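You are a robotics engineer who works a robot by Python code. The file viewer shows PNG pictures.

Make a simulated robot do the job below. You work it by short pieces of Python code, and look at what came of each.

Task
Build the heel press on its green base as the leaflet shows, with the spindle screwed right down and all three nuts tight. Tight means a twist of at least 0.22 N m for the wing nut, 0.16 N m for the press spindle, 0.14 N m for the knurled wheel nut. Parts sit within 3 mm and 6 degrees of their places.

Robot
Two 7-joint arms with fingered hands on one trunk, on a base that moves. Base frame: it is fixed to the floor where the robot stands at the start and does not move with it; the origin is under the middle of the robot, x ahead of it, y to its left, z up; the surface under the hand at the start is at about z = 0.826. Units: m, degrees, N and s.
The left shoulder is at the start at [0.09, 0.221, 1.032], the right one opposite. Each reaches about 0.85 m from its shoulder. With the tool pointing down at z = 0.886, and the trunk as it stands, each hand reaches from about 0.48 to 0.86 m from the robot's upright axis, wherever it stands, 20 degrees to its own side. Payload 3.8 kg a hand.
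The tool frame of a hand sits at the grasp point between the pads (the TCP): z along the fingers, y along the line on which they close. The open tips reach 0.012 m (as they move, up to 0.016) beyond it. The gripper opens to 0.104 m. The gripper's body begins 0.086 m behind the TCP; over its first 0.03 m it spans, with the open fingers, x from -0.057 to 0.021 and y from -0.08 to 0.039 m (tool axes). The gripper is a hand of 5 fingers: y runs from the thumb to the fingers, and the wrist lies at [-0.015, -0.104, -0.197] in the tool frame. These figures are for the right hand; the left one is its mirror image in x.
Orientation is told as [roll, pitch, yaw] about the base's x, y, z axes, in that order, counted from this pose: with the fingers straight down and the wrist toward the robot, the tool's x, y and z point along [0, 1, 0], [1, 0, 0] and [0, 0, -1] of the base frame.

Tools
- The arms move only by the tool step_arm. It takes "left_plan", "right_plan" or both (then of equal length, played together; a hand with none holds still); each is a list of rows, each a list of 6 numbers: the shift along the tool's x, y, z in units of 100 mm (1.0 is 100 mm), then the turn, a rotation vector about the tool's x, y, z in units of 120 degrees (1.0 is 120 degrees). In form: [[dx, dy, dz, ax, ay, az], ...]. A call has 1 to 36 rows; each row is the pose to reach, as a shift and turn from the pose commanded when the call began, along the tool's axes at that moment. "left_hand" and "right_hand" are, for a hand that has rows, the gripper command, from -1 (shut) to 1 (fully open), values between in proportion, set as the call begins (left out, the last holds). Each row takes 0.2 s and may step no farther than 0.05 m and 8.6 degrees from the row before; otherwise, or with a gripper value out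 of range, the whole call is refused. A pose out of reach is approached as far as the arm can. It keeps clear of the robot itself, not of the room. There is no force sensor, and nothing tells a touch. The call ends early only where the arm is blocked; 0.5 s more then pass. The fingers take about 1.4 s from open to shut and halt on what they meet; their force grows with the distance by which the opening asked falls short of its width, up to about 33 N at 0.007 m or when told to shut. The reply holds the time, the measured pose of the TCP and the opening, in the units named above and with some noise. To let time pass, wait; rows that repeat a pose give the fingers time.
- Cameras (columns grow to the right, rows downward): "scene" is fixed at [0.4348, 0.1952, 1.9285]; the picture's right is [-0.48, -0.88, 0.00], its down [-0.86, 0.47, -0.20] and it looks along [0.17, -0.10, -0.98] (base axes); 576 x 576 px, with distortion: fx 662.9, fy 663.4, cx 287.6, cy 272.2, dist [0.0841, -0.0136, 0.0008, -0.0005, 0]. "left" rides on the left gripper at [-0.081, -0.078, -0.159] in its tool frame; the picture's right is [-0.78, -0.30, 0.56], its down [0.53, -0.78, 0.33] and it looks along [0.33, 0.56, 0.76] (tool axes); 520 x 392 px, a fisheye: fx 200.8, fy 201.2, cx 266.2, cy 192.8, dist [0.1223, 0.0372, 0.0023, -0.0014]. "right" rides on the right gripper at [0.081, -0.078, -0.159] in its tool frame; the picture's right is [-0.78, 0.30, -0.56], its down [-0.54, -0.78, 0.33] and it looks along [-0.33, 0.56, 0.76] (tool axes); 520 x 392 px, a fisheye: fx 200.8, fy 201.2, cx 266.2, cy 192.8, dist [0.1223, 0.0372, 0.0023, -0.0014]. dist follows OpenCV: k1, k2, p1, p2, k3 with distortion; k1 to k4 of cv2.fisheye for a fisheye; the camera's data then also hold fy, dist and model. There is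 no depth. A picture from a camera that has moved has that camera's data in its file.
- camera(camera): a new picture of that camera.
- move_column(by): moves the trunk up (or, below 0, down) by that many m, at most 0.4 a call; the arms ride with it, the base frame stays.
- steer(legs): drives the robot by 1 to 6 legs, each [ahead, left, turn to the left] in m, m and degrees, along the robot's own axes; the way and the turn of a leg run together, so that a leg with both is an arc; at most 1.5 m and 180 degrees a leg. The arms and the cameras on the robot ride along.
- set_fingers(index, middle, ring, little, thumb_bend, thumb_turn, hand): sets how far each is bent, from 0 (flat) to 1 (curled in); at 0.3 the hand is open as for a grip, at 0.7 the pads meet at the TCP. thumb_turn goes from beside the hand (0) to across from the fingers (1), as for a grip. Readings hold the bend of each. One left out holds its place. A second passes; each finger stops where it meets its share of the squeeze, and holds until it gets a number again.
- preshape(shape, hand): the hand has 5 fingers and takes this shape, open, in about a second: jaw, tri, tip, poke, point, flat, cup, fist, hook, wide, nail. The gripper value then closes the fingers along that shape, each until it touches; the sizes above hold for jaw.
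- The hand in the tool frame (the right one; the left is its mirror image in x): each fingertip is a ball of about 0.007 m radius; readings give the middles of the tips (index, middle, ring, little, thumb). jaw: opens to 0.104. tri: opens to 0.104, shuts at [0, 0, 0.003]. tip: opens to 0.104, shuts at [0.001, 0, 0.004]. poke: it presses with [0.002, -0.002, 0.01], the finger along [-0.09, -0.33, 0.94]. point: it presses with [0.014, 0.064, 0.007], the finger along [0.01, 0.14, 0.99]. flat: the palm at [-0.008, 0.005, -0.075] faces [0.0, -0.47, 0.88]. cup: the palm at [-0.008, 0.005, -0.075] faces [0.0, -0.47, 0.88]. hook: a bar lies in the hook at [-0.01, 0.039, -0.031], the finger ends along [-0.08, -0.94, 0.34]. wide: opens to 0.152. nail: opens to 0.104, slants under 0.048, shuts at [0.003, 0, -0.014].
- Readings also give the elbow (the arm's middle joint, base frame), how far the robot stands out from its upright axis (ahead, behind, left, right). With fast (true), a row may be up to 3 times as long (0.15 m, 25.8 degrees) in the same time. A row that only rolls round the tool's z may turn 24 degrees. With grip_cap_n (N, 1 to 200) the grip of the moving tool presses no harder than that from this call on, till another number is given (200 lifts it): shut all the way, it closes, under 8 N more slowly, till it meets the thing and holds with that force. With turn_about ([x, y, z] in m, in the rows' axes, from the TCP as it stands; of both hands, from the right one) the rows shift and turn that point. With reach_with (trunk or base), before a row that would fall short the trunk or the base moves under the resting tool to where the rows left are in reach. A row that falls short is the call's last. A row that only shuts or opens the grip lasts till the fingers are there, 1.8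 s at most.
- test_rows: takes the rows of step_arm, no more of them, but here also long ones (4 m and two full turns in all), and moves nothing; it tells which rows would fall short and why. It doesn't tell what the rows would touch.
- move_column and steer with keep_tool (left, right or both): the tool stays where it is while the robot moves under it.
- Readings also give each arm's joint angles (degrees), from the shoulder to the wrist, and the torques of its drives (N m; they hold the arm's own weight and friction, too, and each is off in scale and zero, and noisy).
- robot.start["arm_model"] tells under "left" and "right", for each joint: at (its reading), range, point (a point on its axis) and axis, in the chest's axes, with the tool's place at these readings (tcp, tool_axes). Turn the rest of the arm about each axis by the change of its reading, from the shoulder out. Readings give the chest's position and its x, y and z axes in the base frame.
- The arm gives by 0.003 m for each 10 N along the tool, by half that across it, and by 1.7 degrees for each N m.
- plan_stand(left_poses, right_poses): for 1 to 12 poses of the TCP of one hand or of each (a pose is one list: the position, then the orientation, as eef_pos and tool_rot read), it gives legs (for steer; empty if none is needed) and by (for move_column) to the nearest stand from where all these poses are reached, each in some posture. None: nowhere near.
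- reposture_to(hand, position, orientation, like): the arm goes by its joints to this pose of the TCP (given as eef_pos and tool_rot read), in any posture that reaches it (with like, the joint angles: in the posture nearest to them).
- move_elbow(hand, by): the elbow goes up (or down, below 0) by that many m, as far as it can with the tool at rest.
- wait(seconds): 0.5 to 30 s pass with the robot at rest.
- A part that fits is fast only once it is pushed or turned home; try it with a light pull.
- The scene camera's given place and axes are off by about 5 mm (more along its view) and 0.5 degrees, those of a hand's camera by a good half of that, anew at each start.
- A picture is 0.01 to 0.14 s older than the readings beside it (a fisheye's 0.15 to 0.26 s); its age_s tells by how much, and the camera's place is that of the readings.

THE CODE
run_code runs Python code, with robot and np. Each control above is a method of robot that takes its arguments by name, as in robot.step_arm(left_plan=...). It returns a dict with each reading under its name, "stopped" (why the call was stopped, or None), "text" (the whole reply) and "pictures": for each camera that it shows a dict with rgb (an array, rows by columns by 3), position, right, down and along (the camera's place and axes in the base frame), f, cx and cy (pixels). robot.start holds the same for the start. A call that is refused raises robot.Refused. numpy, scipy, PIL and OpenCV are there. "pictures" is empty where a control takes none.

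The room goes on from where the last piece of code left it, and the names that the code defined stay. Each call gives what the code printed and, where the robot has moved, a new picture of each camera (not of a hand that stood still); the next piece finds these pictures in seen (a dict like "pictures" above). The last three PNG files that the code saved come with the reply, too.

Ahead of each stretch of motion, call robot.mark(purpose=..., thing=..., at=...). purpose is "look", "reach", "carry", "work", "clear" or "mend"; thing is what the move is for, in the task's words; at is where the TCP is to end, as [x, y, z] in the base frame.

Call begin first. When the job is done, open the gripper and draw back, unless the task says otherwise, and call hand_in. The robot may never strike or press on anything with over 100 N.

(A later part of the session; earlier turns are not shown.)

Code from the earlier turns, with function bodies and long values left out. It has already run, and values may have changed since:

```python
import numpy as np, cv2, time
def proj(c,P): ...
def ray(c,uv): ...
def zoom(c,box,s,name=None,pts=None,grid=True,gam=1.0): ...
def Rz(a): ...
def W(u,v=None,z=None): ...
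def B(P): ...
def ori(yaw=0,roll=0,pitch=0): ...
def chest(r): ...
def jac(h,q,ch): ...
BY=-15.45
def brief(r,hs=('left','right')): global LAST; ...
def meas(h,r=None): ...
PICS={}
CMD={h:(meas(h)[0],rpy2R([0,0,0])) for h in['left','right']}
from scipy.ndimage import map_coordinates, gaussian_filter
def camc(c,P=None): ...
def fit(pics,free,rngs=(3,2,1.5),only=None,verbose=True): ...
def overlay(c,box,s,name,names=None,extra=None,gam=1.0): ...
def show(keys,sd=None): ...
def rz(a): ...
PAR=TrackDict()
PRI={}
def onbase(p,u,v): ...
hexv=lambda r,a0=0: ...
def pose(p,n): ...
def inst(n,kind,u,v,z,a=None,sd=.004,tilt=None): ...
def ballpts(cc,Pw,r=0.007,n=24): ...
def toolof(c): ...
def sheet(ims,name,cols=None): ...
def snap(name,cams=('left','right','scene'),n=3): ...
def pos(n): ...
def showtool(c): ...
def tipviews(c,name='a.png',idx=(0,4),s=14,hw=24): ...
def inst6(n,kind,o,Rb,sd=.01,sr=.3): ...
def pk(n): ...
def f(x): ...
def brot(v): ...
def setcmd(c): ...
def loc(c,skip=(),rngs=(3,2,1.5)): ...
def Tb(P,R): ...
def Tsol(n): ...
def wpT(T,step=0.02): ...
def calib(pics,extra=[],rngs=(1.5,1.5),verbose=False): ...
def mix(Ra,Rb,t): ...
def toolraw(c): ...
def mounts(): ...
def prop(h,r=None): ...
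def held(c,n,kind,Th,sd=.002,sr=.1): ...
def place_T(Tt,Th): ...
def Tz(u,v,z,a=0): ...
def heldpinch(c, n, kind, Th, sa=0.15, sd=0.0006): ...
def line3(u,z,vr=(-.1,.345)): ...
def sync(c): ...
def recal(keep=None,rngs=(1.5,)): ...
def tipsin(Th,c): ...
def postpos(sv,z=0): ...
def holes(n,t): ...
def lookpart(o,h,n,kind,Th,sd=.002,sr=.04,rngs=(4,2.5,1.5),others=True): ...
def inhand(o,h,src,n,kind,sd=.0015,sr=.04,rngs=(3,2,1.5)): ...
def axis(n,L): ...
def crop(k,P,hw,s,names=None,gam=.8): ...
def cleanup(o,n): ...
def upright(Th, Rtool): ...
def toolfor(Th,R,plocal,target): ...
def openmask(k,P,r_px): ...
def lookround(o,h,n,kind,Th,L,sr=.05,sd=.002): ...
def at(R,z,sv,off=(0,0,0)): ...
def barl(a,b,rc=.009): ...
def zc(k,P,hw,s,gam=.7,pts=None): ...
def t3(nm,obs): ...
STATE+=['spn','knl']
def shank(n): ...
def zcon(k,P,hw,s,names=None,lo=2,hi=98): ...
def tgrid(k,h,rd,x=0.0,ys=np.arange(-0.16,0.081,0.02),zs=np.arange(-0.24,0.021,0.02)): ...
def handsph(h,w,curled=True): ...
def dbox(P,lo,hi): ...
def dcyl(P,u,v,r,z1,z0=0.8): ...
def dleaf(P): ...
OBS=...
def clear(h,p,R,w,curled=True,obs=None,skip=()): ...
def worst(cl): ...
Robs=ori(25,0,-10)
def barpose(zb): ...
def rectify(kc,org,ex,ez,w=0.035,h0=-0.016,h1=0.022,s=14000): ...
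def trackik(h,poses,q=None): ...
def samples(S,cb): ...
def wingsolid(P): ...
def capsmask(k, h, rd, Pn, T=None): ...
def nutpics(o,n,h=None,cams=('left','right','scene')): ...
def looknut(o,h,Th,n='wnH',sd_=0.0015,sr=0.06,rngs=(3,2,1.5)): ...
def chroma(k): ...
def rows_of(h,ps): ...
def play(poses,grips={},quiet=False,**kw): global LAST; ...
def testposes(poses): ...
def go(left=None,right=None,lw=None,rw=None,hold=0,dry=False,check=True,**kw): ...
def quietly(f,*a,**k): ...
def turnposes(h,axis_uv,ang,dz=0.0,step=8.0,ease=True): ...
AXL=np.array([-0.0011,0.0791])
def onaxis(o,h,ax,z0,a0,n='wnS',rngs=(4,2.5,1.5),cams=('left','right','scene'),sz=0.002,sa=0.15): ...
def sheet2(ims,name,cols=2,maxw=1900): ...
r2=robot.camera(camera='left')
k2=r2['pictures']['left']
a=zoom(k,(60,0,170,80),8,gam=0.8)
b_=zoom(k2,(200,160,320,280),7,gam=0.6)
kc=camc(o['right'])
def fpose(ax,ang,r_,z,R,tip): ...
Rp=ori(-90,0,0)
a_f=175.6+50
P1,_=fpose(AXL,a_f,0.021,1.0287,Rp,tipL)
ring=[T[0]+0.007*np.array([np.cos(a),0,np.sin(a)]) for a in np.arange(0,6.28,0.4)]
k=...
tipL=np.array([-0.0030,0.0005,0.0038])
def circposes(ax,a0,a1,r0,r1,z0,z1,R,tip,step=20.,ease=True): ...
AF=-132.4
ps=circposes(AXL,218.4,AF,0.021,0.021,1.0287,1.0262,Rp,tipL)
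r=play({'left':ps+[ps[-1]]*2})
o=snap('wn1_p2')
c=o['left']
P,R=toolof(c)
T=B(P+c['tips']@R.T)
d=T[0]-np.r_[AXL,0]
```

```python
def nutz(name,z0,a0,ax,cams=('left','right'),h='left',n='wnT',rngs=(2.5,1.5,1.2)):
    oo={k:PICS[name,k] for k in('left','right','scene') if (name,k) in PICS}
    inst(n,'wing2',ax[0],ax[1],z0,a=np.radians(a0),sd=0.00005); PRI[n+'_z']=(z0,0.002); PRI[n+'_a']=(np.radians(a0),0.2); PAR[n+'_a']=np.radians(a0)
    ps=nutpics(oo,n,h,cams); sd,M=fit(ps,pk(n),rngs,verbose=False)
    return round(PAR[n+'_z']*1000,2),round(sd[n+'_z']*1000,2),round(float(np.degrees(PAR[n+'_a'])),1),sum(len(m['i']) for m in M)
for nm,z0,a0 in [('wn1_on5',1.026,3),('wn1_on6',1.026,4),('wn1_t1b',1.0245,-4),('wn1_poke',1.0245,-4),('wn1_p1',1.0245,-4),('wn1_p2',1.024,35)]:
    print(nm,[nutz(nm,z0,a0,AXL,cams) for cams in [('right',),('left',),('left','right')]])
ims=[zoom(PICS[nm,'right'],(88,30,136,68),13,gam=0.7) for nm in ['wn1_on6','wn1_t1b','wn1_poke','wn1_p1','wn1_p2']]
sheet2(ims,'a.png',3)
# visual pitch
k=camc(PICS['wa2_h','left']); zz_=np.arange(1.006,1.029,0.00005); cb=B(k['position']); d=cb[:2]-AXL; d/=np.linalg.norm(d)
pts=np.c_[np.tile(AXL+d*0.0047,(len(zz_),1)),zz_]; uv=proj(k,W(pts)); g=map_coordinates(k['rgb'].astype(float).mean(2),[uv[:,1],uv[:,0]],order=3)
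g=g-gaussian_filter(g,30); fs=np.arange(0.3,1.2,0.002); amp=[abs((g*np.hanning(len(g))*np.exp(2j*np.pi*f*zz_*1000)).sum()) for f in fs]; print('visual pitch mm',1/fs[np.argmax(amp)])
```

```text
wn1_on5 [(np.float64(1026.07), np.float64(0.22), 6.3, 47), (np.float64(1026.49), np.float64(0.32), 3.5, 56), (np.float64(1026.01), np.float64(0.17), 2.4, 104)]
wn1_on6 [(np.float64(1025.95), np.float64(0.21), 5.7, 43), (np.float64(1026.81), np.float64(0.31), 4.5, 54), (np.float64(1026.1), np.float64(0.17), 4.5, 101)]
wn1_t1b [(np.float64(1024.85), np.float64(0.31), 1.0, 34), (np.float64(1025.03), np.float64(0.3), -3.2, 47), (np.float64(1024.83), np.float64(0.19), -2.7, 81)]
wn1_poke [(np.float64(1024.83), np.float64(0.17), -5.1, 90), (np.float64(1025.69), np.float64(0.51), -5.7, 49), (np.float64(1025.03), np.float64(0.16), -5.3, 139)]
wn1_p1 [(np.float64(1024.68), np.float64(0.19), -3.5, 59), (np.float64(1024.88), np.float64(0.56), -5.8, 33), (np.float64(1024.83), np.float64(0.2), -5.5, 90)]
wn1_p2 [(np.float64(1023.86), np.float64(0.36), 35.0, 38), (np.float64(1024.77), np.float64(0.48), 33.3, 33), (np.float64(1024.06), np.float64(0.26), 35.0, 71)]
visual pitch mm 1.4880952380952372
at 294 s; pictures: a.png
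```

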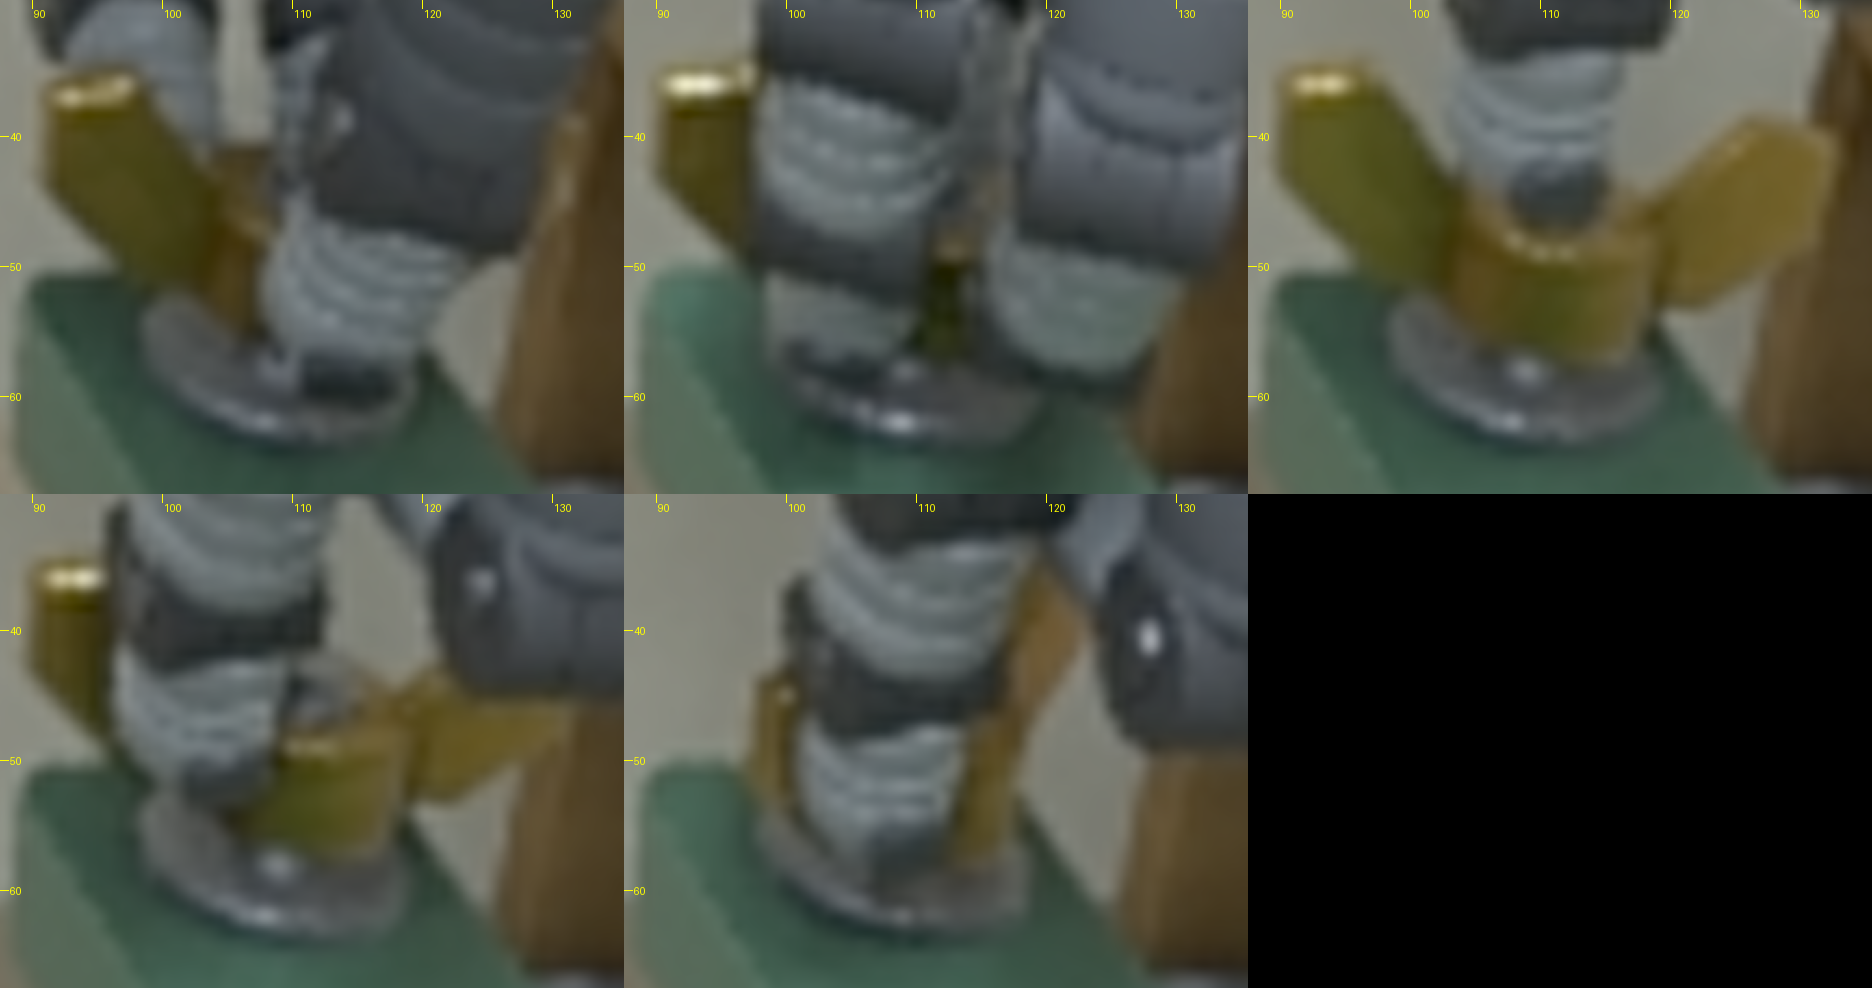

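```python
AF2=AF-600
ps=circposes(AXL,AF,AF2,0.021,0.021,1.0262,1.0252,Rp,tipL,step=24)
robot.mark(purpose='work',thing='wing nut',at=list(ps[-1][0]))
r=play({'left':ps+[ps[-1]]*2}); AF=AF2
print(LAST['left_fingertips'][0],LAST['left_joint torques'])
o=snap('wn1_p3'); c=o['left']; loc(c); loc(o['right'],skip=('whl','spn'))
P,R=toolof(c); T=B(P+c['tips']@R.T); d=T[0]-np.r_[AXL,0]; af=np.degrees(np.arctan2(d[1],d[0])); print('tip',np.round(d*1000,1),af)
z_,a_=onaxis(o,'left',AXL,1.0215,af-22,sa=0.3)
print([nutz('wn1_p3',z_,a_,AXL,cams) for cams in [('right',),('left',),('left','right')]])
sheet2([overlay(o['right'],(70,0,160,80),10,None,names=['wnS'],gam=0.8),overlay(c,(220,180,320,280),8,None,names=['wnS'],gam=0.8)],'a.png')
```

```text
t 299.9 stopped None
left [0.0229 0.0756 1.0295] [  0.     0.2  -89.65] w 0.0 q [104.  26. -86.  49. 127. -92. -78.] el [-0.29  0.19  1.18]
  err mm [0.5 0.5 0.5] deg [0.2  0.   0.35]
[-0.0015, 0.0013, 0.0046] [15.91, -2.34, 6.44, 0.44, 0.98, 0.08, -0.02]
wn1_p3 left 433 med|r| 0.19 [ 0.07 -0.35  0.95  1.32 -0.93 -0.61]
wn1_p3 left tool [  22.5   75.4 1029.5] [ -0.01   0.07 -89.66] | read [  22.9   75.6 1029.5] | cmd [  22.4   75.1 1029. ] [  0.   0. -90.]
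wn1_p3 right 465 med|r| 0.14 [-0.74  0.    0.88  1.19  0.56 -1.25]
wn1_p3 right tool [   1.4 -214.8 1039.5] [-0.1  -9.84 25.34] | read [   1.3 -214.1 1039.5] | cmd [   0. -215. 1040.] [ -0. -10.  25.]
tip [  22.2   -5.  1024.9] -12.610607723478678
wn1_p3 left 69 med|r| 0.39 [ 0.07 -0.35  0.95  1.32 -0.93 -0.61]
wn1_p3 right 83 med|r| 0.47 [-0.74  0.    0.88  1.19  0.56 -1.25]
wn1_p3 scene 74 med|r| 0.48 [0 0 0 0 0 0]
wnS_u -1.22±0.10; wnS_v 78.59±0.09; wnS_z 1021.53±0.15; wnS_a -35.98±0.47
[(np.float64(1021.47), np.float64(0.14), -41.6, 78), (np.float64(1021.31), np.float64(0.32), -33.3, 60), (np.float64(1021.49), np.float64(0.14), -33.7, 141)]
at 300 s; pictures: scene, left, a.png
```

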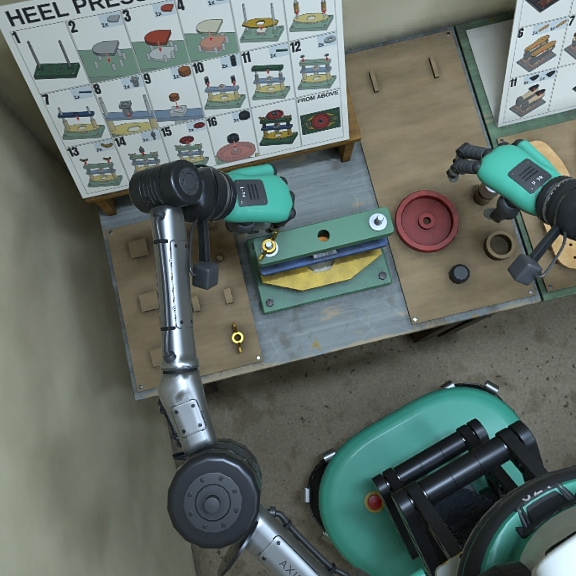

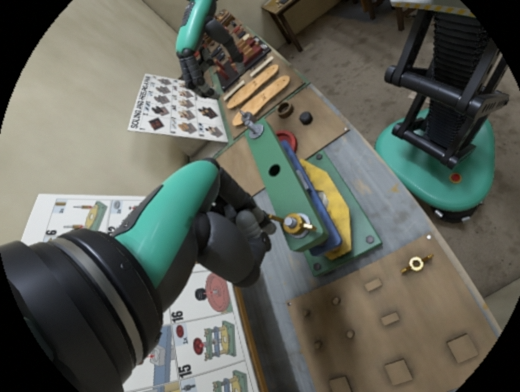

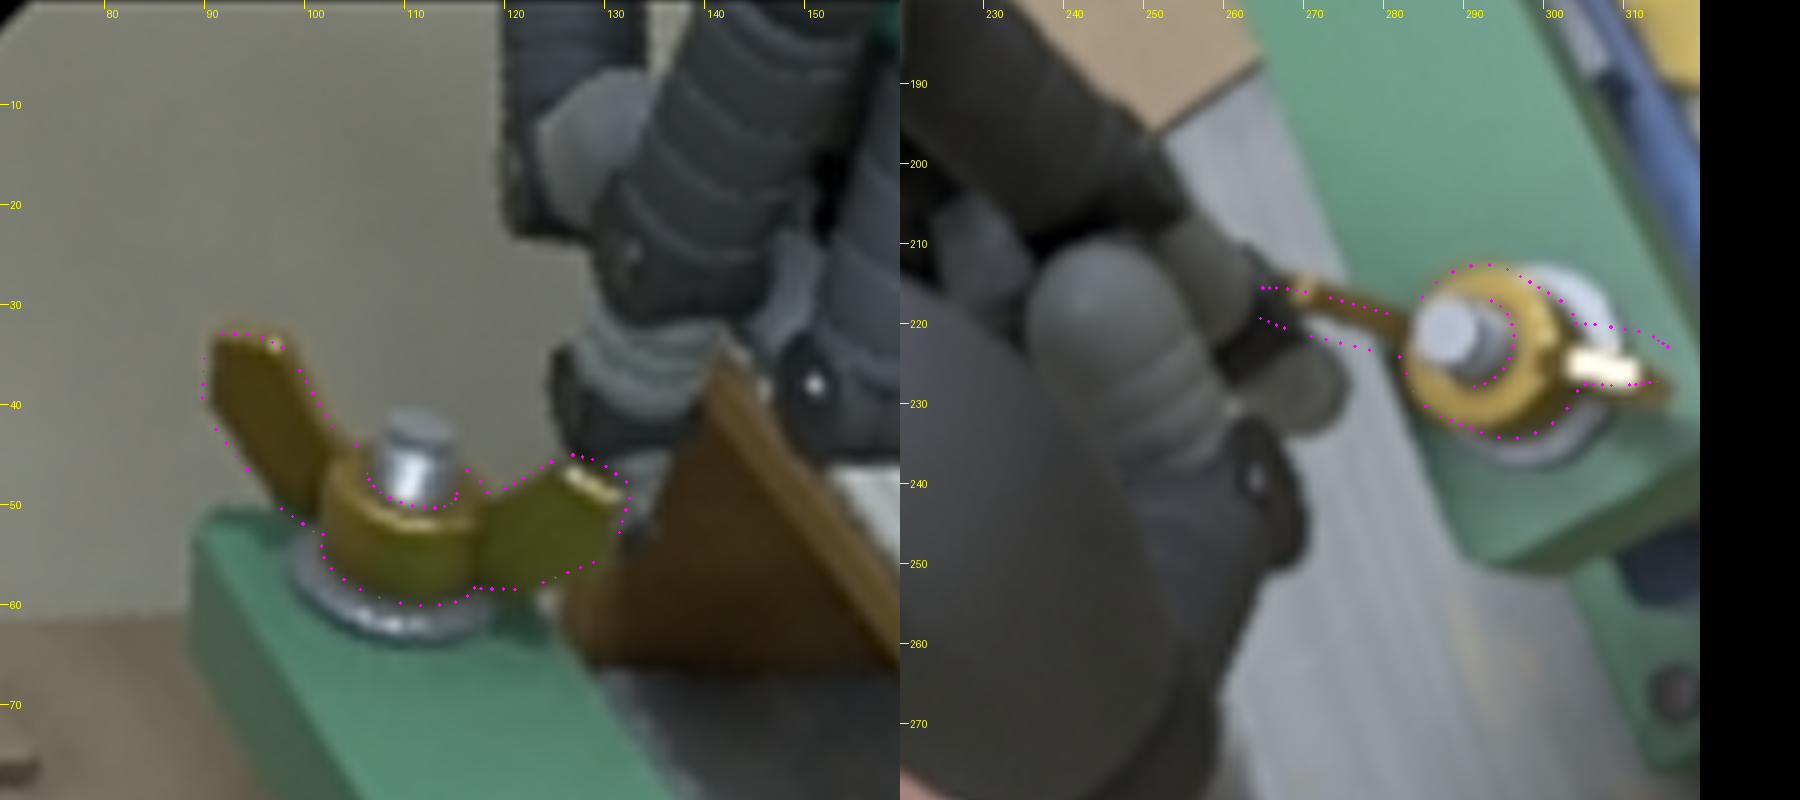

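```python
SG=np.array([0.8,0.7,0.5,0.6,0.25,0.18,0.06])
def force(h,tau0,tip,rd=None):
    rd=LAST if rd is None else rd
    J,P,R=jac(h,rd[h+'_joint angles'],chest(rd)); off=R@tip
    Jv=J[:3]+np.cross(J[3:].T,off).T
    d=np.array(rd[h+'_joint torques'])-tau0; A=Jv.T/SG[:,None]
    F=np.linalg.lstsq(A,d/SG,rcond=None)[0]; return Rz(-BY)@F
tau0=np.mean([PICS[n,'left']['rd']['left_joint torques'] for n in('wn1_p1','wn1_p2','wn1_p3')],0)
def report(h,ax,tau0):
    P,R=meas(h); t=np.array(LAST[h+'_fingertips'][0]); d=B(P+R@t)-np.r_[ax,0]; F=force(h,tau0,t)
    tq=d[0]*F[1]-d[1]*F[0]
    print('t %.1f cmd %.0f finger at %.1f r %.1f z %.1f tip %s err %s F %s torque %.3f'%(LAST['t'],(AF+180)%360-180,np.degrees(np.arctan2(d[1],d[0])),np.hypot(*d[:2])*1000,d[2]*1000,np.round(t*1000,1),np.round((B(P)-B(CMD[h][0]))*1000,1),np.round(F,1),tq))
    return -tq,F
AF2=AF-240
ps=circposes(AXL,AF,AF2,0.021,0.0205,1.0252,1.0243,Rp,tipL,step=22)
robot.mark(purpose='work',thing='wing nut',at=list(ps[-1][0]))
r=play({'left':ps},quiet=True); AF=AF2; tq,F=report('left',AXL,tau0)
for i in range(12):
    if tq>0.09: break
    ps=circposes(AXL,AF,AF-20,0.0205,0.0205,1.0243,1.0243,Rp,tipL,step=10,ease=False); AF-=20
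    r=play({'left':ps},quiet=True); tq,F=report('left',AXL,tau0)
o=snap('wn1_p4'); c=o['left']; loc(c); loc(o['right'],skip=('whl','spn'))
P,R=toolof(c); T=B(P+c['tips']@R.T); d=T[0]-np.r_[AXL,0]; af=np.degrees(np.arctan2(d[1],d[0])); print('tip',np.round(d*1000,1),af)
z_,a_=onaxis(o,'left',AXL,1.020,af-25,sa=0.3)
sheet2([overlay(o['right'],(70,0,160,80),10,None,names=['wnS'],gam=0.8),overlay(c,(220,180,320,280),8,None,names=['wnS'],gam=0.8)],'a.png')
```

```text
t 303.2 cmd 108 finger at 102.5 r 21.1 z 1024.7 tip [-2.1  0.5  3.4] err [0.7 1.1 0. ] F [2.3 0.8 0. ] torque -0.051
t 303.9 cmd 88 finger at 85.7 r 18.5 z 1024.7 tip [-1.7  1.6  4. ] err [-0.8 -0.9  0.6] F [ 2.8 -0.3 -1.1] torque -0.052
t 304.7 cmd 68 finger at 58.9 r 19.9 z 1025.3 tip [-1.6  4.7  3.8] err [1.1 2.3 1. ] F [ 1.9 -0.7  0.3] torque -0.040
t 305.7 cmd 48 finger at 39.9 r 19.9 z 1024.4 tip [-2.   3.3  4.5] err [0.4 0.5 0.8] F [ 1.7 -1.1 -1.5] torque -0.039
t 306.4 cmd 28 finger at 25.1 r 20.1 z 1024.3 tip [-2.2  2.4  3.6] err [-0.8  0.9 -0.2] F [ 1.5 -2.6 -1.9] torque -0.060
t 307.3 cmd 8 finger at 10.3 r 22.1 z 1024.9 tip [-2.5  1.7  4.6] err [0.9 2.5 1.4] F [ 0.8 -3.4 -1.4] torque -0.076
t 308.2 cmd -12 finger at -2.0 r 22.9 z 1025.8 tip [-1.9  1.5  3.3] err [1.7 4.6 1. ] F [-0.2 -5.6 -2.6] torque -0.128
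wn1_p4 left 423 med|r| 0.21 [ 0.01 -0.66  0.46  1.38  0.15 -0.99]
wn1_p4 left tool [  22.5   79.3 1029. ] [  0.01   0.08 -89.52] | read [  23.6   79.8 1029.1] | cmd [  21.9   75.2 1028.1] [  0.   0. -90.]
wn1_p4 right 467 med|r| 0.14 [-0.64 -0.83 -0.53 -0.07 -0.4  -0.2 ]
wn1_p4 right tool [   1.4 -214.1 1039.5] [-0.11 -9.85 25.4 ] | read [   0.9 -213.3 1040.2] | cmd [   0. -215. 1040.] [ -0. -10.  25.]
tip [  21.7   -1.3 1025.7] -3.499597959023871
wn1_p4 left 77 med|r| 0.31 [ 0.01 -0.66  0.46  1.38  0.15 -0.99]
wn1_p4 right 90 med|r| 0.31 [-0.64 -0.83 -0.53 -0.07 -0.4  -0.2 ]
wn1_p4 scene 82 med|r| 0.30 [0 0 0 0 0 0]
wnS_u -1.23±0.09; wnS_v 78.88±0.08; wnS_z 1019.96±0.13; wnS_a -31.35±0.33
at 308 s; pictures: scene, left, a.png
```

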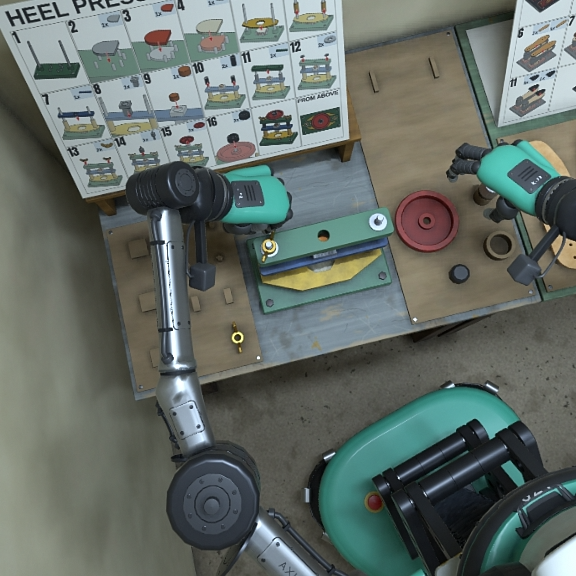

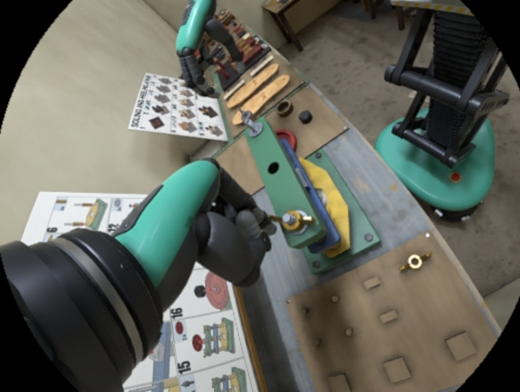

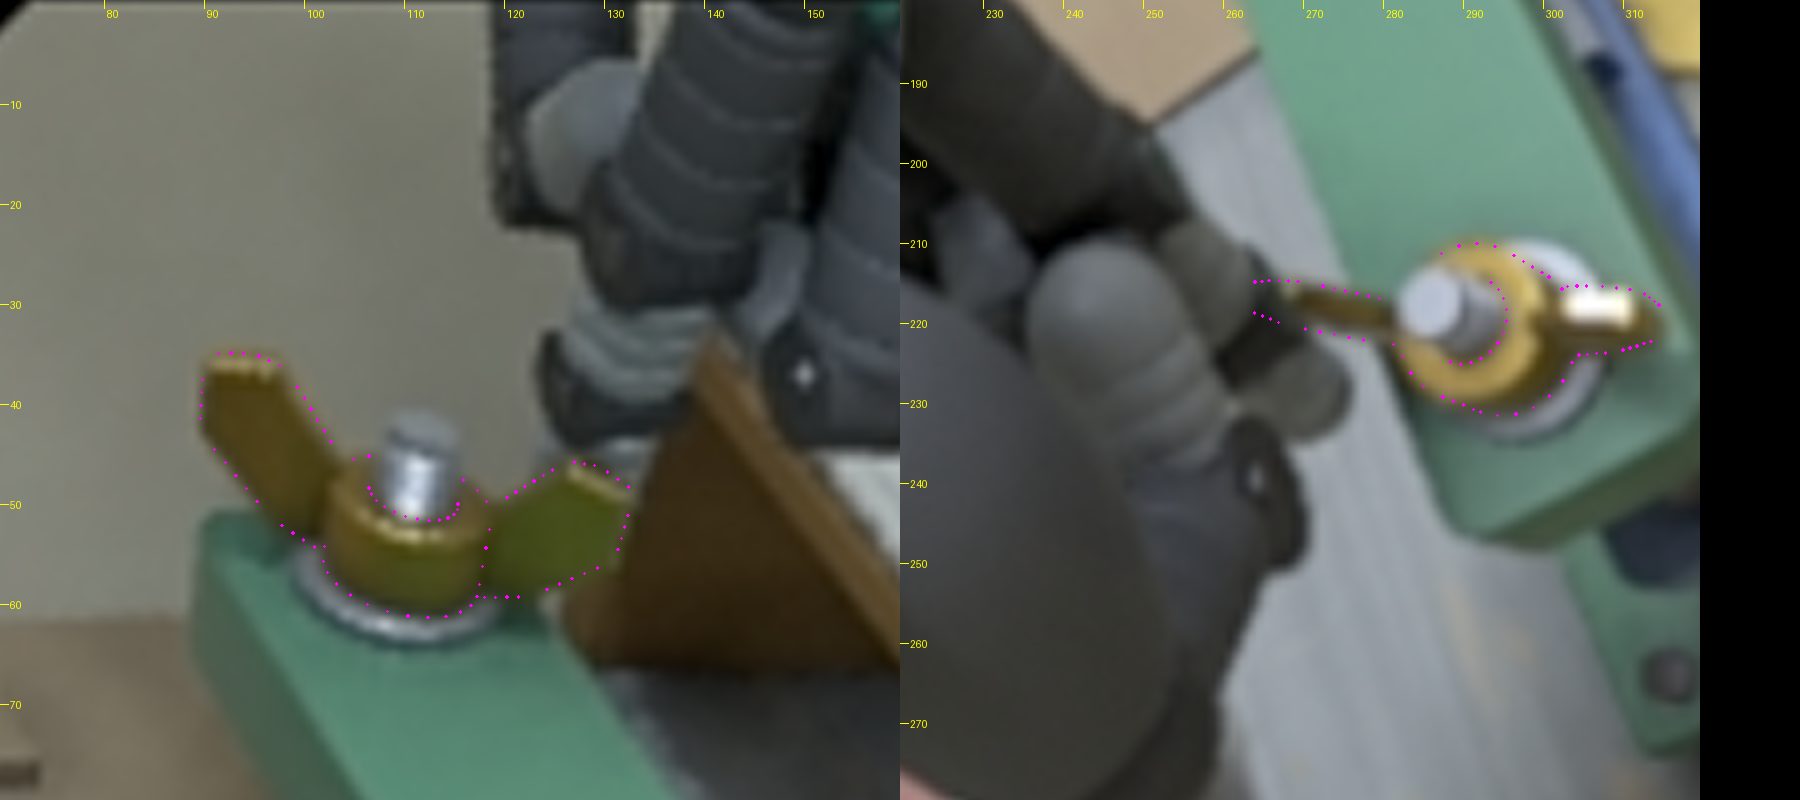

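```python
robot.mark(purpose='work',thing='wing nut',at=list(fpose(AXL,AF-40,0.0205,1.0243,Rp,tipL)[0]))
for i in range(5):
    ps=circposes(AXL,AF,AF-11,0.0205,0.0205,1.0243,1.0243,Rp,tipL,step=6,ease=False); AF-=11
    r=play({'left':ps},quiet=True); tq,F=report('left',AXL,tau0); print('   ',LAST['left_joint torques'])
    if tq>0.30 or r['stopped']: break
o=snap('wn1_p5'); c=o['left']; loc(c); loc(o['right'],skip=('whl','spn'))
P,R=toolof(c); T=B(P+c['tips']@R.T); d=T[0]-np.r_[AXL,0]; af=np.degrees(np.arctan2(d[1],d[0])); print('tip',np.round(d*1000,1),af)
z_,a_=onaxis(o,'left',AXL,1.020,af-28,sa=0.3)
sheet2([overlay(o['right'],(70,0,160,80),10,None,names=['wnS'],gam=0.8),overlay(c,(220,180,320,280),8,None,names=['wnS'],gam=0.8)],'a.png')
```

```text
t 309.0 cmd -23 finger at -15.6 r 22.0 z 1025.9 tip [-1.9  1.5  3.3] err [1.2 3.2 1.1] F [-1.6 -6.5 -1.9] torque -0.147
    [14.43, -4.81, 6.57, 2.07, 1.85, 0.05, 0.09]
t 309.6 cmd -34 finger at -22.7 r 22.0 z 1026.1 tip [-1.9  2.6  4.1] err [2.3 5.2 2.1] F [-2.8 -7.2 -1.9] torque -0.171
    [14.19, -4.95, 6.64, 2.66, 2.0, -0.12, 0.18]
t 310.5 cmd -45 finger at -35.2 r 23.1 z 1024.6 tip [-2.   3.   4.6] err [3.4 3.8 1.1] F [-4.1 -7.7 -1.9] torque -0.201
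    [13.89, -5.38, 6.78, 2.94, 2.07, -0.38, 0.23]
t 311.1 cmd -56 finger at -43.5 r 22.6 z 1024.7 tip [-2.   3.   4.6] err [4.  4.  1.2] F [-5.8 -7.5 -1.9] torque -0.214
    [13.29, -4.83, 6.75, 3.23, 2.17, -0.72, 0.3]
t 311.9 cmd -67 finger at -51.5 r 20.5 z 1024.0 tip [-2.   3.   4.6] err [3.9 5.4 0.5] F [-8.2 -7.7 -2.1] torque -0.231
    [12.79, -4.77, 6.54, 3.75, 2.37, -1.22, 0.37]
wn1_p5 left 431 med|r| 0.19 [-0.82 -0.53  0.04  2.52  0.3   0.04]
wn1_p5 left tool [  15.    65.6 1028.8] [  0.04   0.08 -89.35] | read [  13.6   66.1 1028.6] | cmd [   9.8   60.7 1028.1] [  0.   0. -90.]
wn1_p5 right 462 med|r| 0.15 [-0.75 -0.72 -0.13  0.91 -0.5  -0.27]
wn1_p5 right tool [   3.  -213.8 1038.9] [-0.09 -9.69 25.36] | read [   2.4 -213.4 1039.3] | cmd [   0. -215. 1040.] [ -0. -10.  25.]
tip [  14.1  -16.5 1024.2] -49.50673578632026
wn1_p5 left 76 med|r| 0.32 [-0.82 -0.53  0.04  2.52  0.3   0.04]
wn1_p5 right 77 med|r| 0.17 [-0.75 -0.72 -0.13  0.91 -0.5  -0.27]
wn1_p5 scene 73 med|r| 0.31 [0 0 0 0 0 0]
wnS_u -1.18±0.09; wnS_v 78.82±0.09; wnS_z 1020.03±0.14; wnS_a -67.62±0.32
at 312 s; pictures: scene, left, a.png
```

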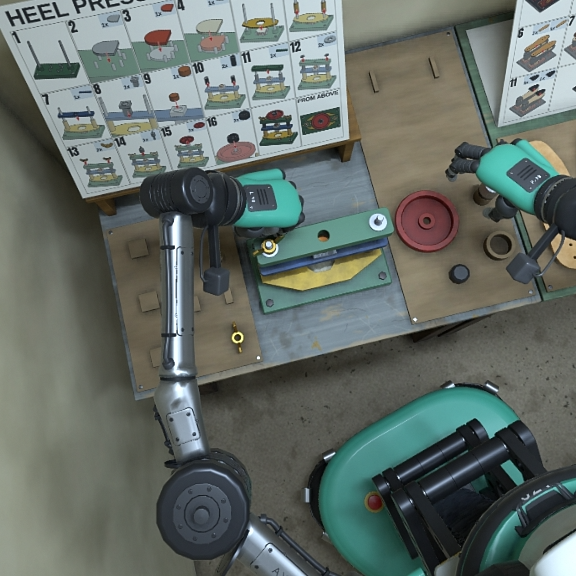

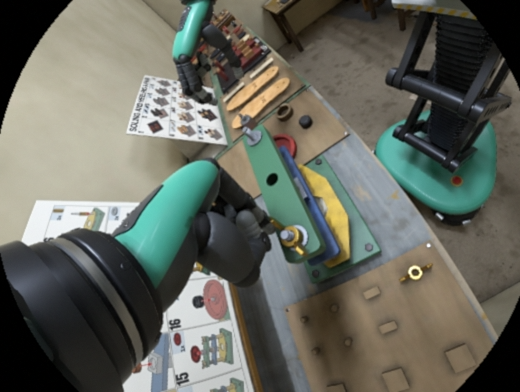

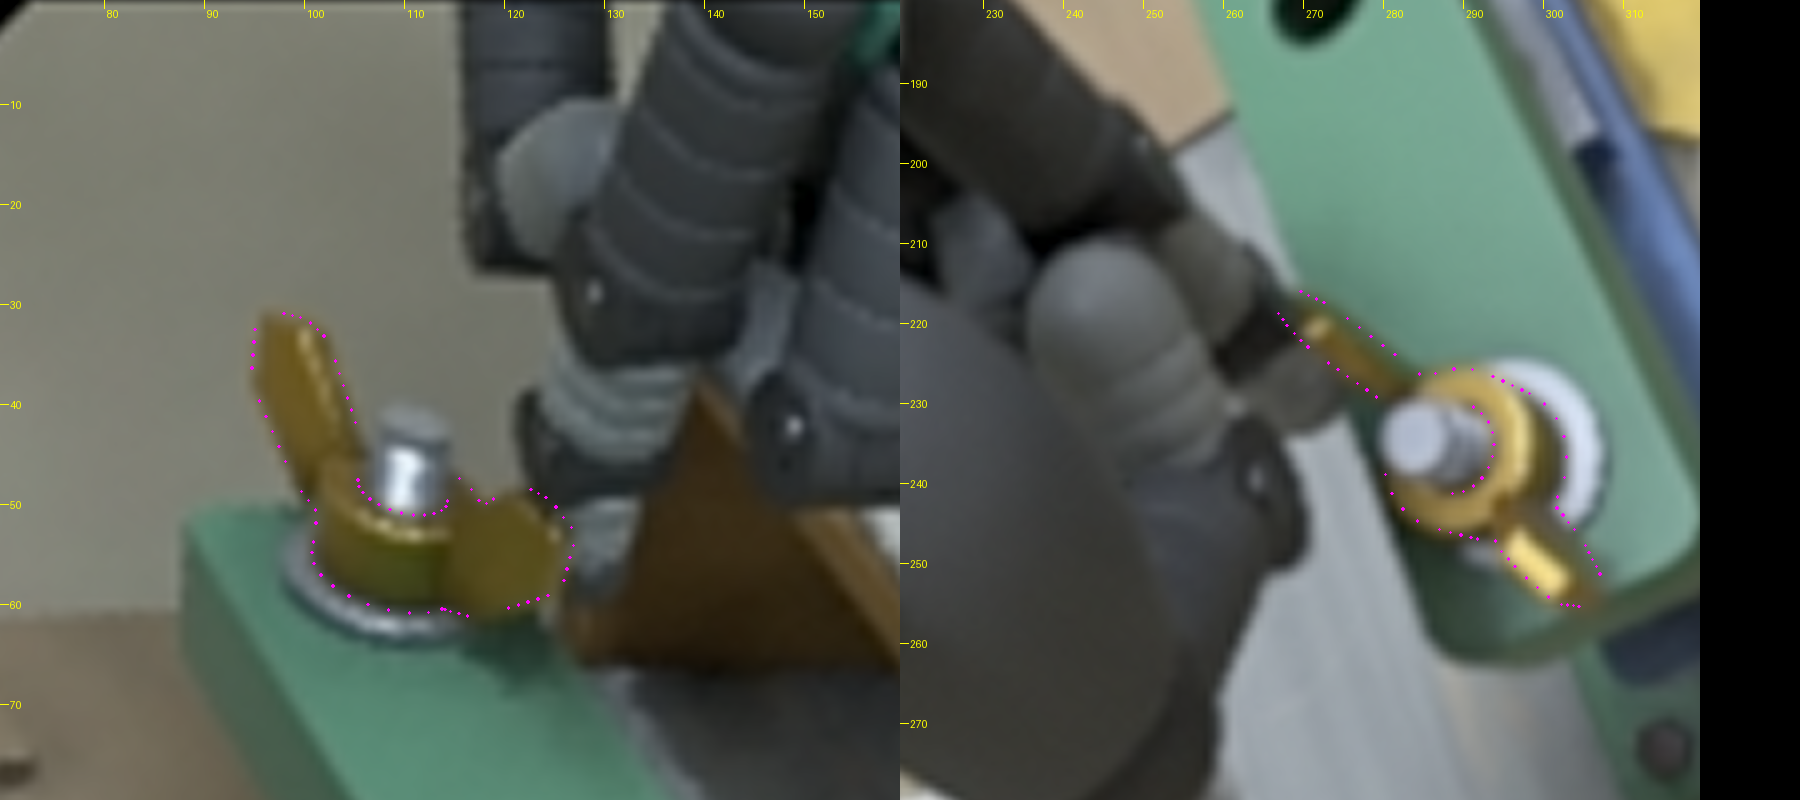

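```python
for i in range(7):
    ps=circposes(AXL,AF,AF-13,0.0205,0.0205,1.0243,1.0243,Rp,tipL,step=7,ease=False); AF-=13
    r=play({'left':ps},quiet=True); tq,F=report('left',AXL,tau0); print('   ',LAST['left_joint torques'])
    if tq>0.35 or r['stopped'] or np.linalg.norm(F)>24: break
o=snap('wn1_p6'); c=o['left']; loc(c); loc(o['right'],skip=('whl','spn'))
P,R=toolof(c); T=B(P+c['tips']@R.T); d=T[0]-np.r_[AXL,0]; af=np.degrees(np.arctan2(d[1],d[0])); print('tip',np.round(d*1000,1),af)
z_,a_=onaxis(o,'left',AXL,1.020,af-20,sa=0.3)
sheet2([overlay(o['right'],(70,0,160,80),10,None,names=['wnS'],gam=0.8),overlay(c,(220,180,320,280),8,None,names=['wnS'],gam=0.8)],'a.png')
```

```text
t 312.6 cmd -80 finger at -57.5 r 21.3 z 1025.7 tip [-2.   3.   4.6] err [7.  4.8 2.2] F [-10.4  -7.3  -2. ] torque -0.272
    [12.6, -4.57, 6.32, 3.88, 2.45, -1.71, 0.45]
t 313.5 cmd -93 finger at -69.5 r 22.4 z 1024.4 tip [-2.1  4.6  4.2] err [8.1 3.6 0.5] F [-13.7  -6.5  -2.6] torque -0.337
    [11.8, -3.87, 5.7, 4.29, 2.49, -2.48, 0.51]
t 314.8 cmd -106 finger at -78.4 r 21.7 z 1024.9 tip [-2.1  4.6  4.2] err [9.2 2.6 1. ] F [-15.1  -4.9  -1.9] torque -0.341
    [11.94, -2.91, 5.59, 4.18, 2.4, -2.85, 0.54]
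t 315.9 cmd -119 finger at -90.2 r 21.0 z 1026.3 tip [-0.8  4.9  3.2] err [7.7 1.3 1.4] F [-17.5  -2.6  -1.6] torque -0.367
    [11.81, -1.65, 5.19, 3.93, 2.21, -3.52, 0.56]
wn1_p6 left 453 med|r| 0.24 [-0.59  0.61 -0.36 -0.61  2.86  0.19]
wn1_p6 left tool [   1.    63.1 1029.1] [  0.28  -0.01 -89.15] | read [  -0.5   63.  1029.5] | cmd [  -8.2   61.7 1028.1] [  0.   0. -90.]
wn1_p6 right 461 med|r| 0.17 [ 1.09 -0.12  0.89 -0.3  -2.75 -0.37]
wn1_p6 right tool [   5.  -215.  1037.7] [ 0.06 -9.57 25.33] | read [   4.4 -214.  1038.2] | cmd [   0. -215. 1040.] [ -0. -10.  25.]
tip [   1.4  -21.  1025.9] -86.10474548820265
wn1_p6 left 67 med|r| 0.26 [-0.59  0.61 -0.36 -0.61  2.86  0.19]
wn1_p6 right 55 med|r| 0.25 [ 1.09 -0.12  0.89 -0.3  -2.75 -0.37]
wn1_p6 scene 6 med|r| 0.39 [0 0 0 0 0 0]
wnS_u -0.89±0.11; wnS_v 78.86±0.13; wnS_z 1019.87±0.21; wnS_a -103.96±0.49
at 316 s; pictures: scene, left, a.png
```

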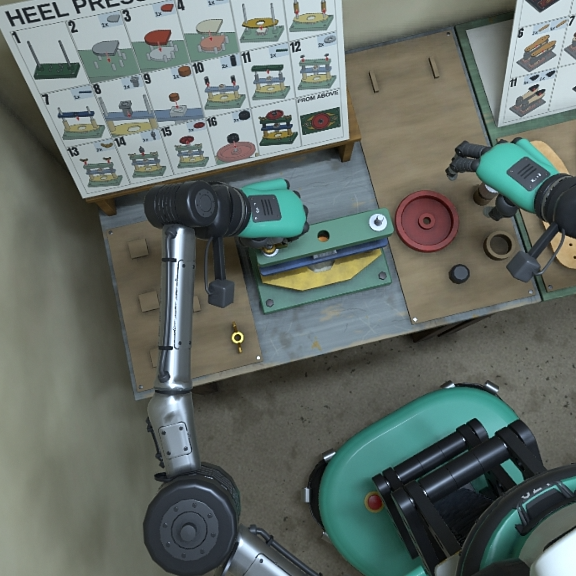

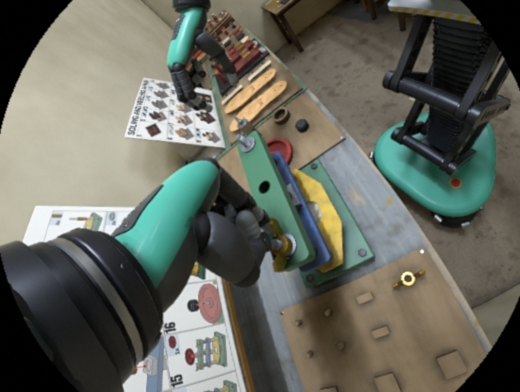

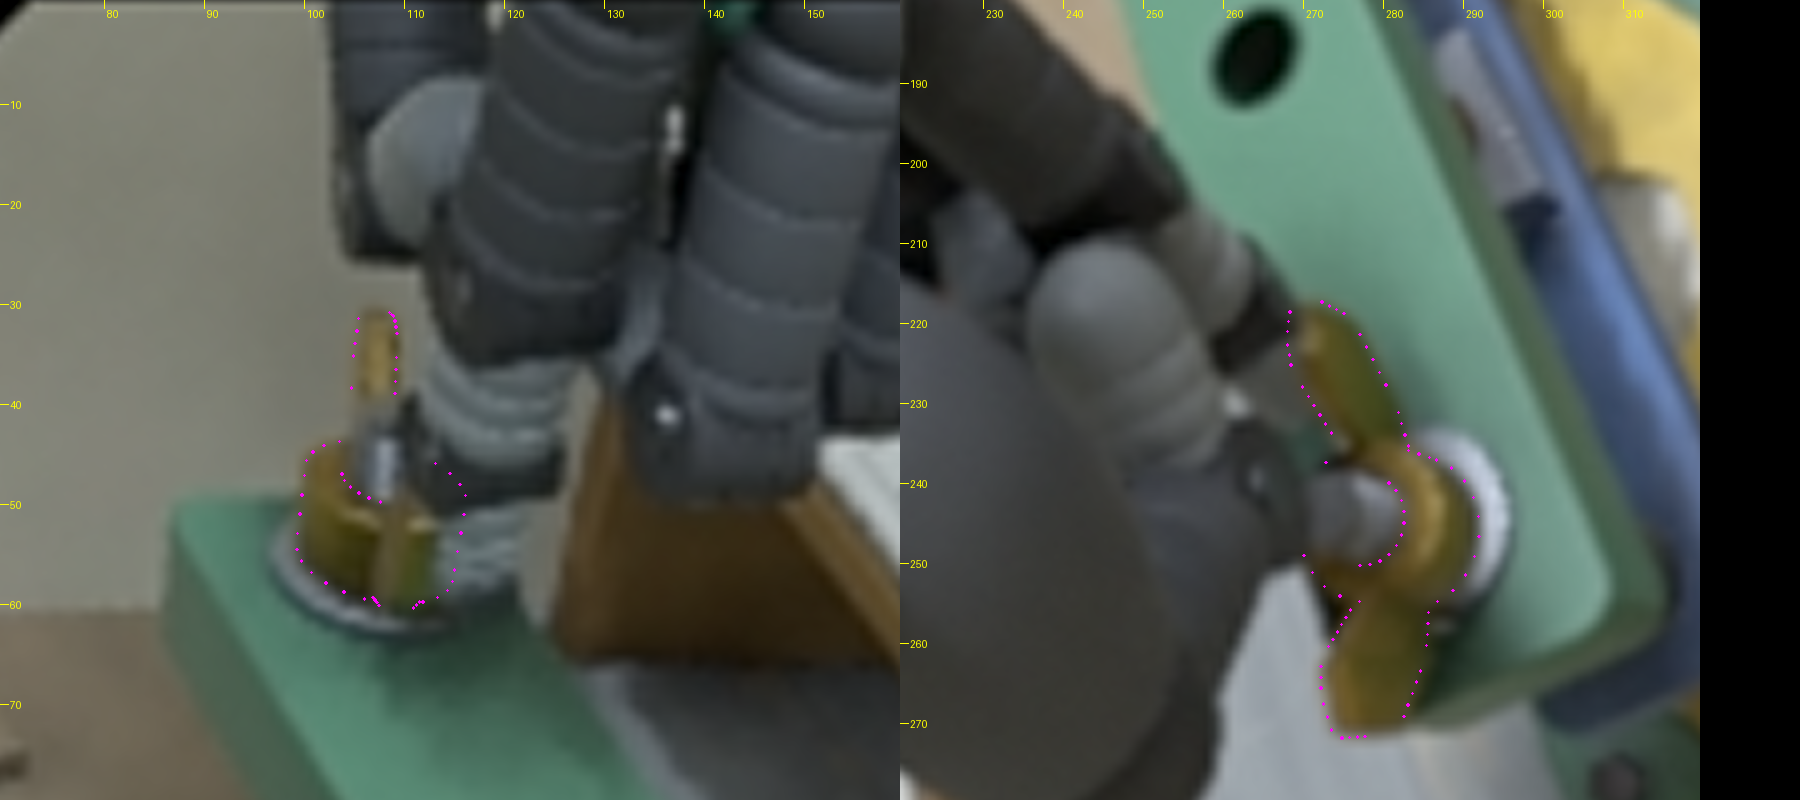

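```python
STATE.append('wnLP'); inst('wnLP','wing2',AXL[0],AXL[1],1.0199,a=np.radians(-104),sd=0.0005)
for k in o.values(): k['sol']=[x for x in k['sol'] if x!='wnS']
OBS['wnL']=lambda P:dcyl(P,AXL[0],AXL[1],0.026,1.031,1.008)
n2=pos('wnB')
Rn2=ori(-90,0,-1.5); pn2=np.r_[n2[:2],0.838]+Rz(-BY)@Rn2@np.array([0,0.0012,0])
pa=B(fpose(AXL,-72,0.022,1.0255,Rp,tipL)[0])
pobs2=np.array([0.03,-0.27,1.03])
wl=[(pa,Rp,0.008,0.003),(pa+[0.002,0,0.03],Rp,0.02,0.012),(np.array([-0.05,0.15,1.055]),Rn2,0.04,0.04),(pn2+[0,0.003,0.10],Rn2,0.045,0.03),(pn2+[0,0,0.036],Rn2,0.035)]
ps=go(left=wl,right=[(pobs2,Robs,0.03)],dry=True)
for (P,R_) in ps['left']: print(np.round(B(P)*1000),worst(clear('left',B(P),R_,-0.016,skip=('wnL','postL'))))
print(clear('left',pn2+[0,0,0.036],Rn2,0.104))
```

```text
12 rows; every row is in reach
[  -1.   60. 1029.] ('green', 12.3, 'fing')
[   7.   59. 1029.] ('green', 13.0, 'fing')
[  10.   59. 1042.] ('green', 26.1, 'fing')
[   6.   65. 1059.] ('green', 42.3, 'thumb')
[ -12.   93. 1058.] ('green', 41.4, 'thumb')
[ -33.  125. 1056.] ('green', 45.7, 'fing')
[ -56.  149. 1036.] ('green', 54.7, 'fing')
[-72. 155. 996.] ('green', 43.2, 'curl')
[-87. 159. 956.] ('green', 35.1, 'curl')
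[-93. 160. 920.] ('green', 33.6, 'curl')
[-94. 158. 889.] ('green', 32.8, 'curl')
[-94. 158. 874.] ('blue', 34.4, 'curl')
{'postL': (54.4, 'curl'), 'postR': (172.9, 'fing'), 'shelf': (192.0, 'curl'), 'leaf': (198.0, 'curl'), 'blue': (34.4, 'curl'), 'yel': (26.8, 'fing'), 'bkL': (49.7, 'curl'), 'bkR': (168.2, 'fing'), 'spn': (384.0, 'fing'), 'whl': (246.6, 'fing'), 'ram': (92.0, 'fing'), 'green': (35.1, 'body'), 'base': (29.9, 'fing'), 'bras': (54.0, 'curl'), 'wnL': (45.2, 'body')}
at 316 s; pictures: scene
```

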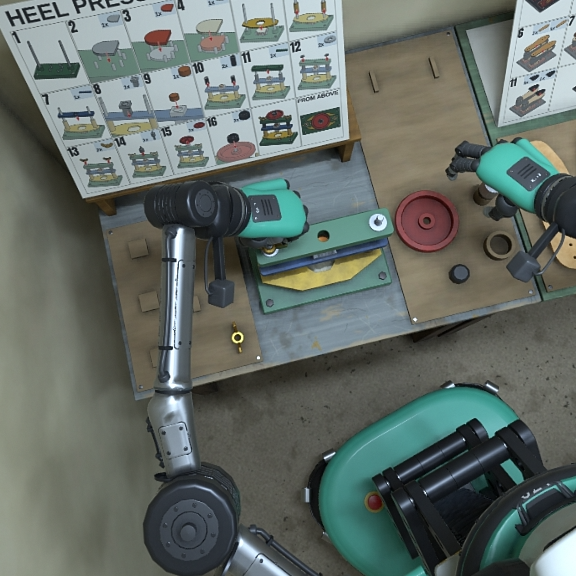

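```python
robot.mark(purpose='reach',thing='wing nut',at=list(W(pn2)))
r=go(left=wl,right=[(pobs2,Robs,0.03)])
r=robot.preshape(shape='tri',hand='left'); brief(r,['left'])
r=go(left=[(pn2+[0,0,0.018],Rn2,0.004)],lw=0.032,hold=1)
o=snap('wn2_h'); c=o['left']
loc(c); loc(o['right'],skip=('whl','spn'))
print('hub in tool',np.round(1000*toolof(c)[1].T@(W(n2)-toolof(c)[0]),1)); print(LAST['left_fingertips'])
for k in o.values(): k['sol']=[x for x in k['sol'] if x!='wnLP']
z_,a_=onaxis(o,None,AXL,1.020,-104,cams=('right','scene'))
sheet2([crop(c,n2,40,8,['wnB']),crop(o['right'],pos('wnS'),32,10,['wnS']),crop(o['scene'],pos('wnS'),32,10,['wnS'])],'a.png',3)
```

```text
t 319.0 stopped None
left [-0.0928  0.1577  0.8746] [  0.    -1.4  -89.55] w 0.0 q [ 90.  55. -91.  80. 126. -77. -87.] el [-0.4   0.29  1.12]
right [ 0.0312 -0.2705  1.0308] [-0.1  -9.9  25.35] w 0.0561 q [ 130.   73. -113.  127. -114.   58. -128.] el [-0.24 -0.63  1.2 ]
  err mm [0.8 0.1 0.6] deg [0.1  0.   0.45]
  err mm [ 1.2 -0.5  0.8] deg [-0.13  0.05  0.33]
t 319.9 stopped None
left [-0.0927  0.1579  0.8747] [  0.    -1.4  -89.55] w 0.0947 q [ 90.  55. -91.  80. 126. -77. -87.] el [-0.4   0.29  1.12]
t 321.7 stopped None
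left [-0.0925  0.1592  0.855 ] [  0.    -1.4  -89.55] w 0.0326 q [ 88.  54. -91.  79. 125. -76. -89.] el [-0.4   0.29  1.11]
  err mm [ 1.1  1.5 -1. ] deg [0.1  0.   0.45]
wn2_h left 545 med|r| 0.26 [-0.01 -0.02 -2.85  0.28  0.68 -0.83]
wn2_h left tool [-94.8 159.  857.3] [ -0.15  -1.25 -89.49] | read [-92.5 159.2 855. ] | cmd [-93.6 157.7 856. ] [  0.   -1.5 -90. ]
wn2_h right 444 med|r| 0.20 [-0.59  0.13  0.17  0.46 -1.83 -0.15]
wn2_h right tool [  31.8 -270.5 1029.9] [ 0.03 -9.75 25.38] | read [  31.4 -270.1 1030.6] | cmd [  30. -270. 1030.] [  0. -10.  25.]
hub in tool [ 1.3 -0.3 21.2]
[[-0.0082, 0.0224, 0.0045], [0.0084, 0.0218, 0.0041], [0.0247, -0.0066, -0.0562], [0.0359, -0.0079, -0.0621], [0.0002, -0.0247, 0.0032]]
wn2_h right 61 med|r| 0.45 [-0.59  0.13  0.17  0.46 -1.83 -0.15]
wn2_h scene 95 med|r| 0.26 [0 0 0 0 0 0]
wnS_u -1.33±0.11; wnS_v 78.79±0.15; wnS_z 1019.87±0.22; wnS_a -106.61±0.50
at 322 s; pictures: scene, right, left, a.png
```

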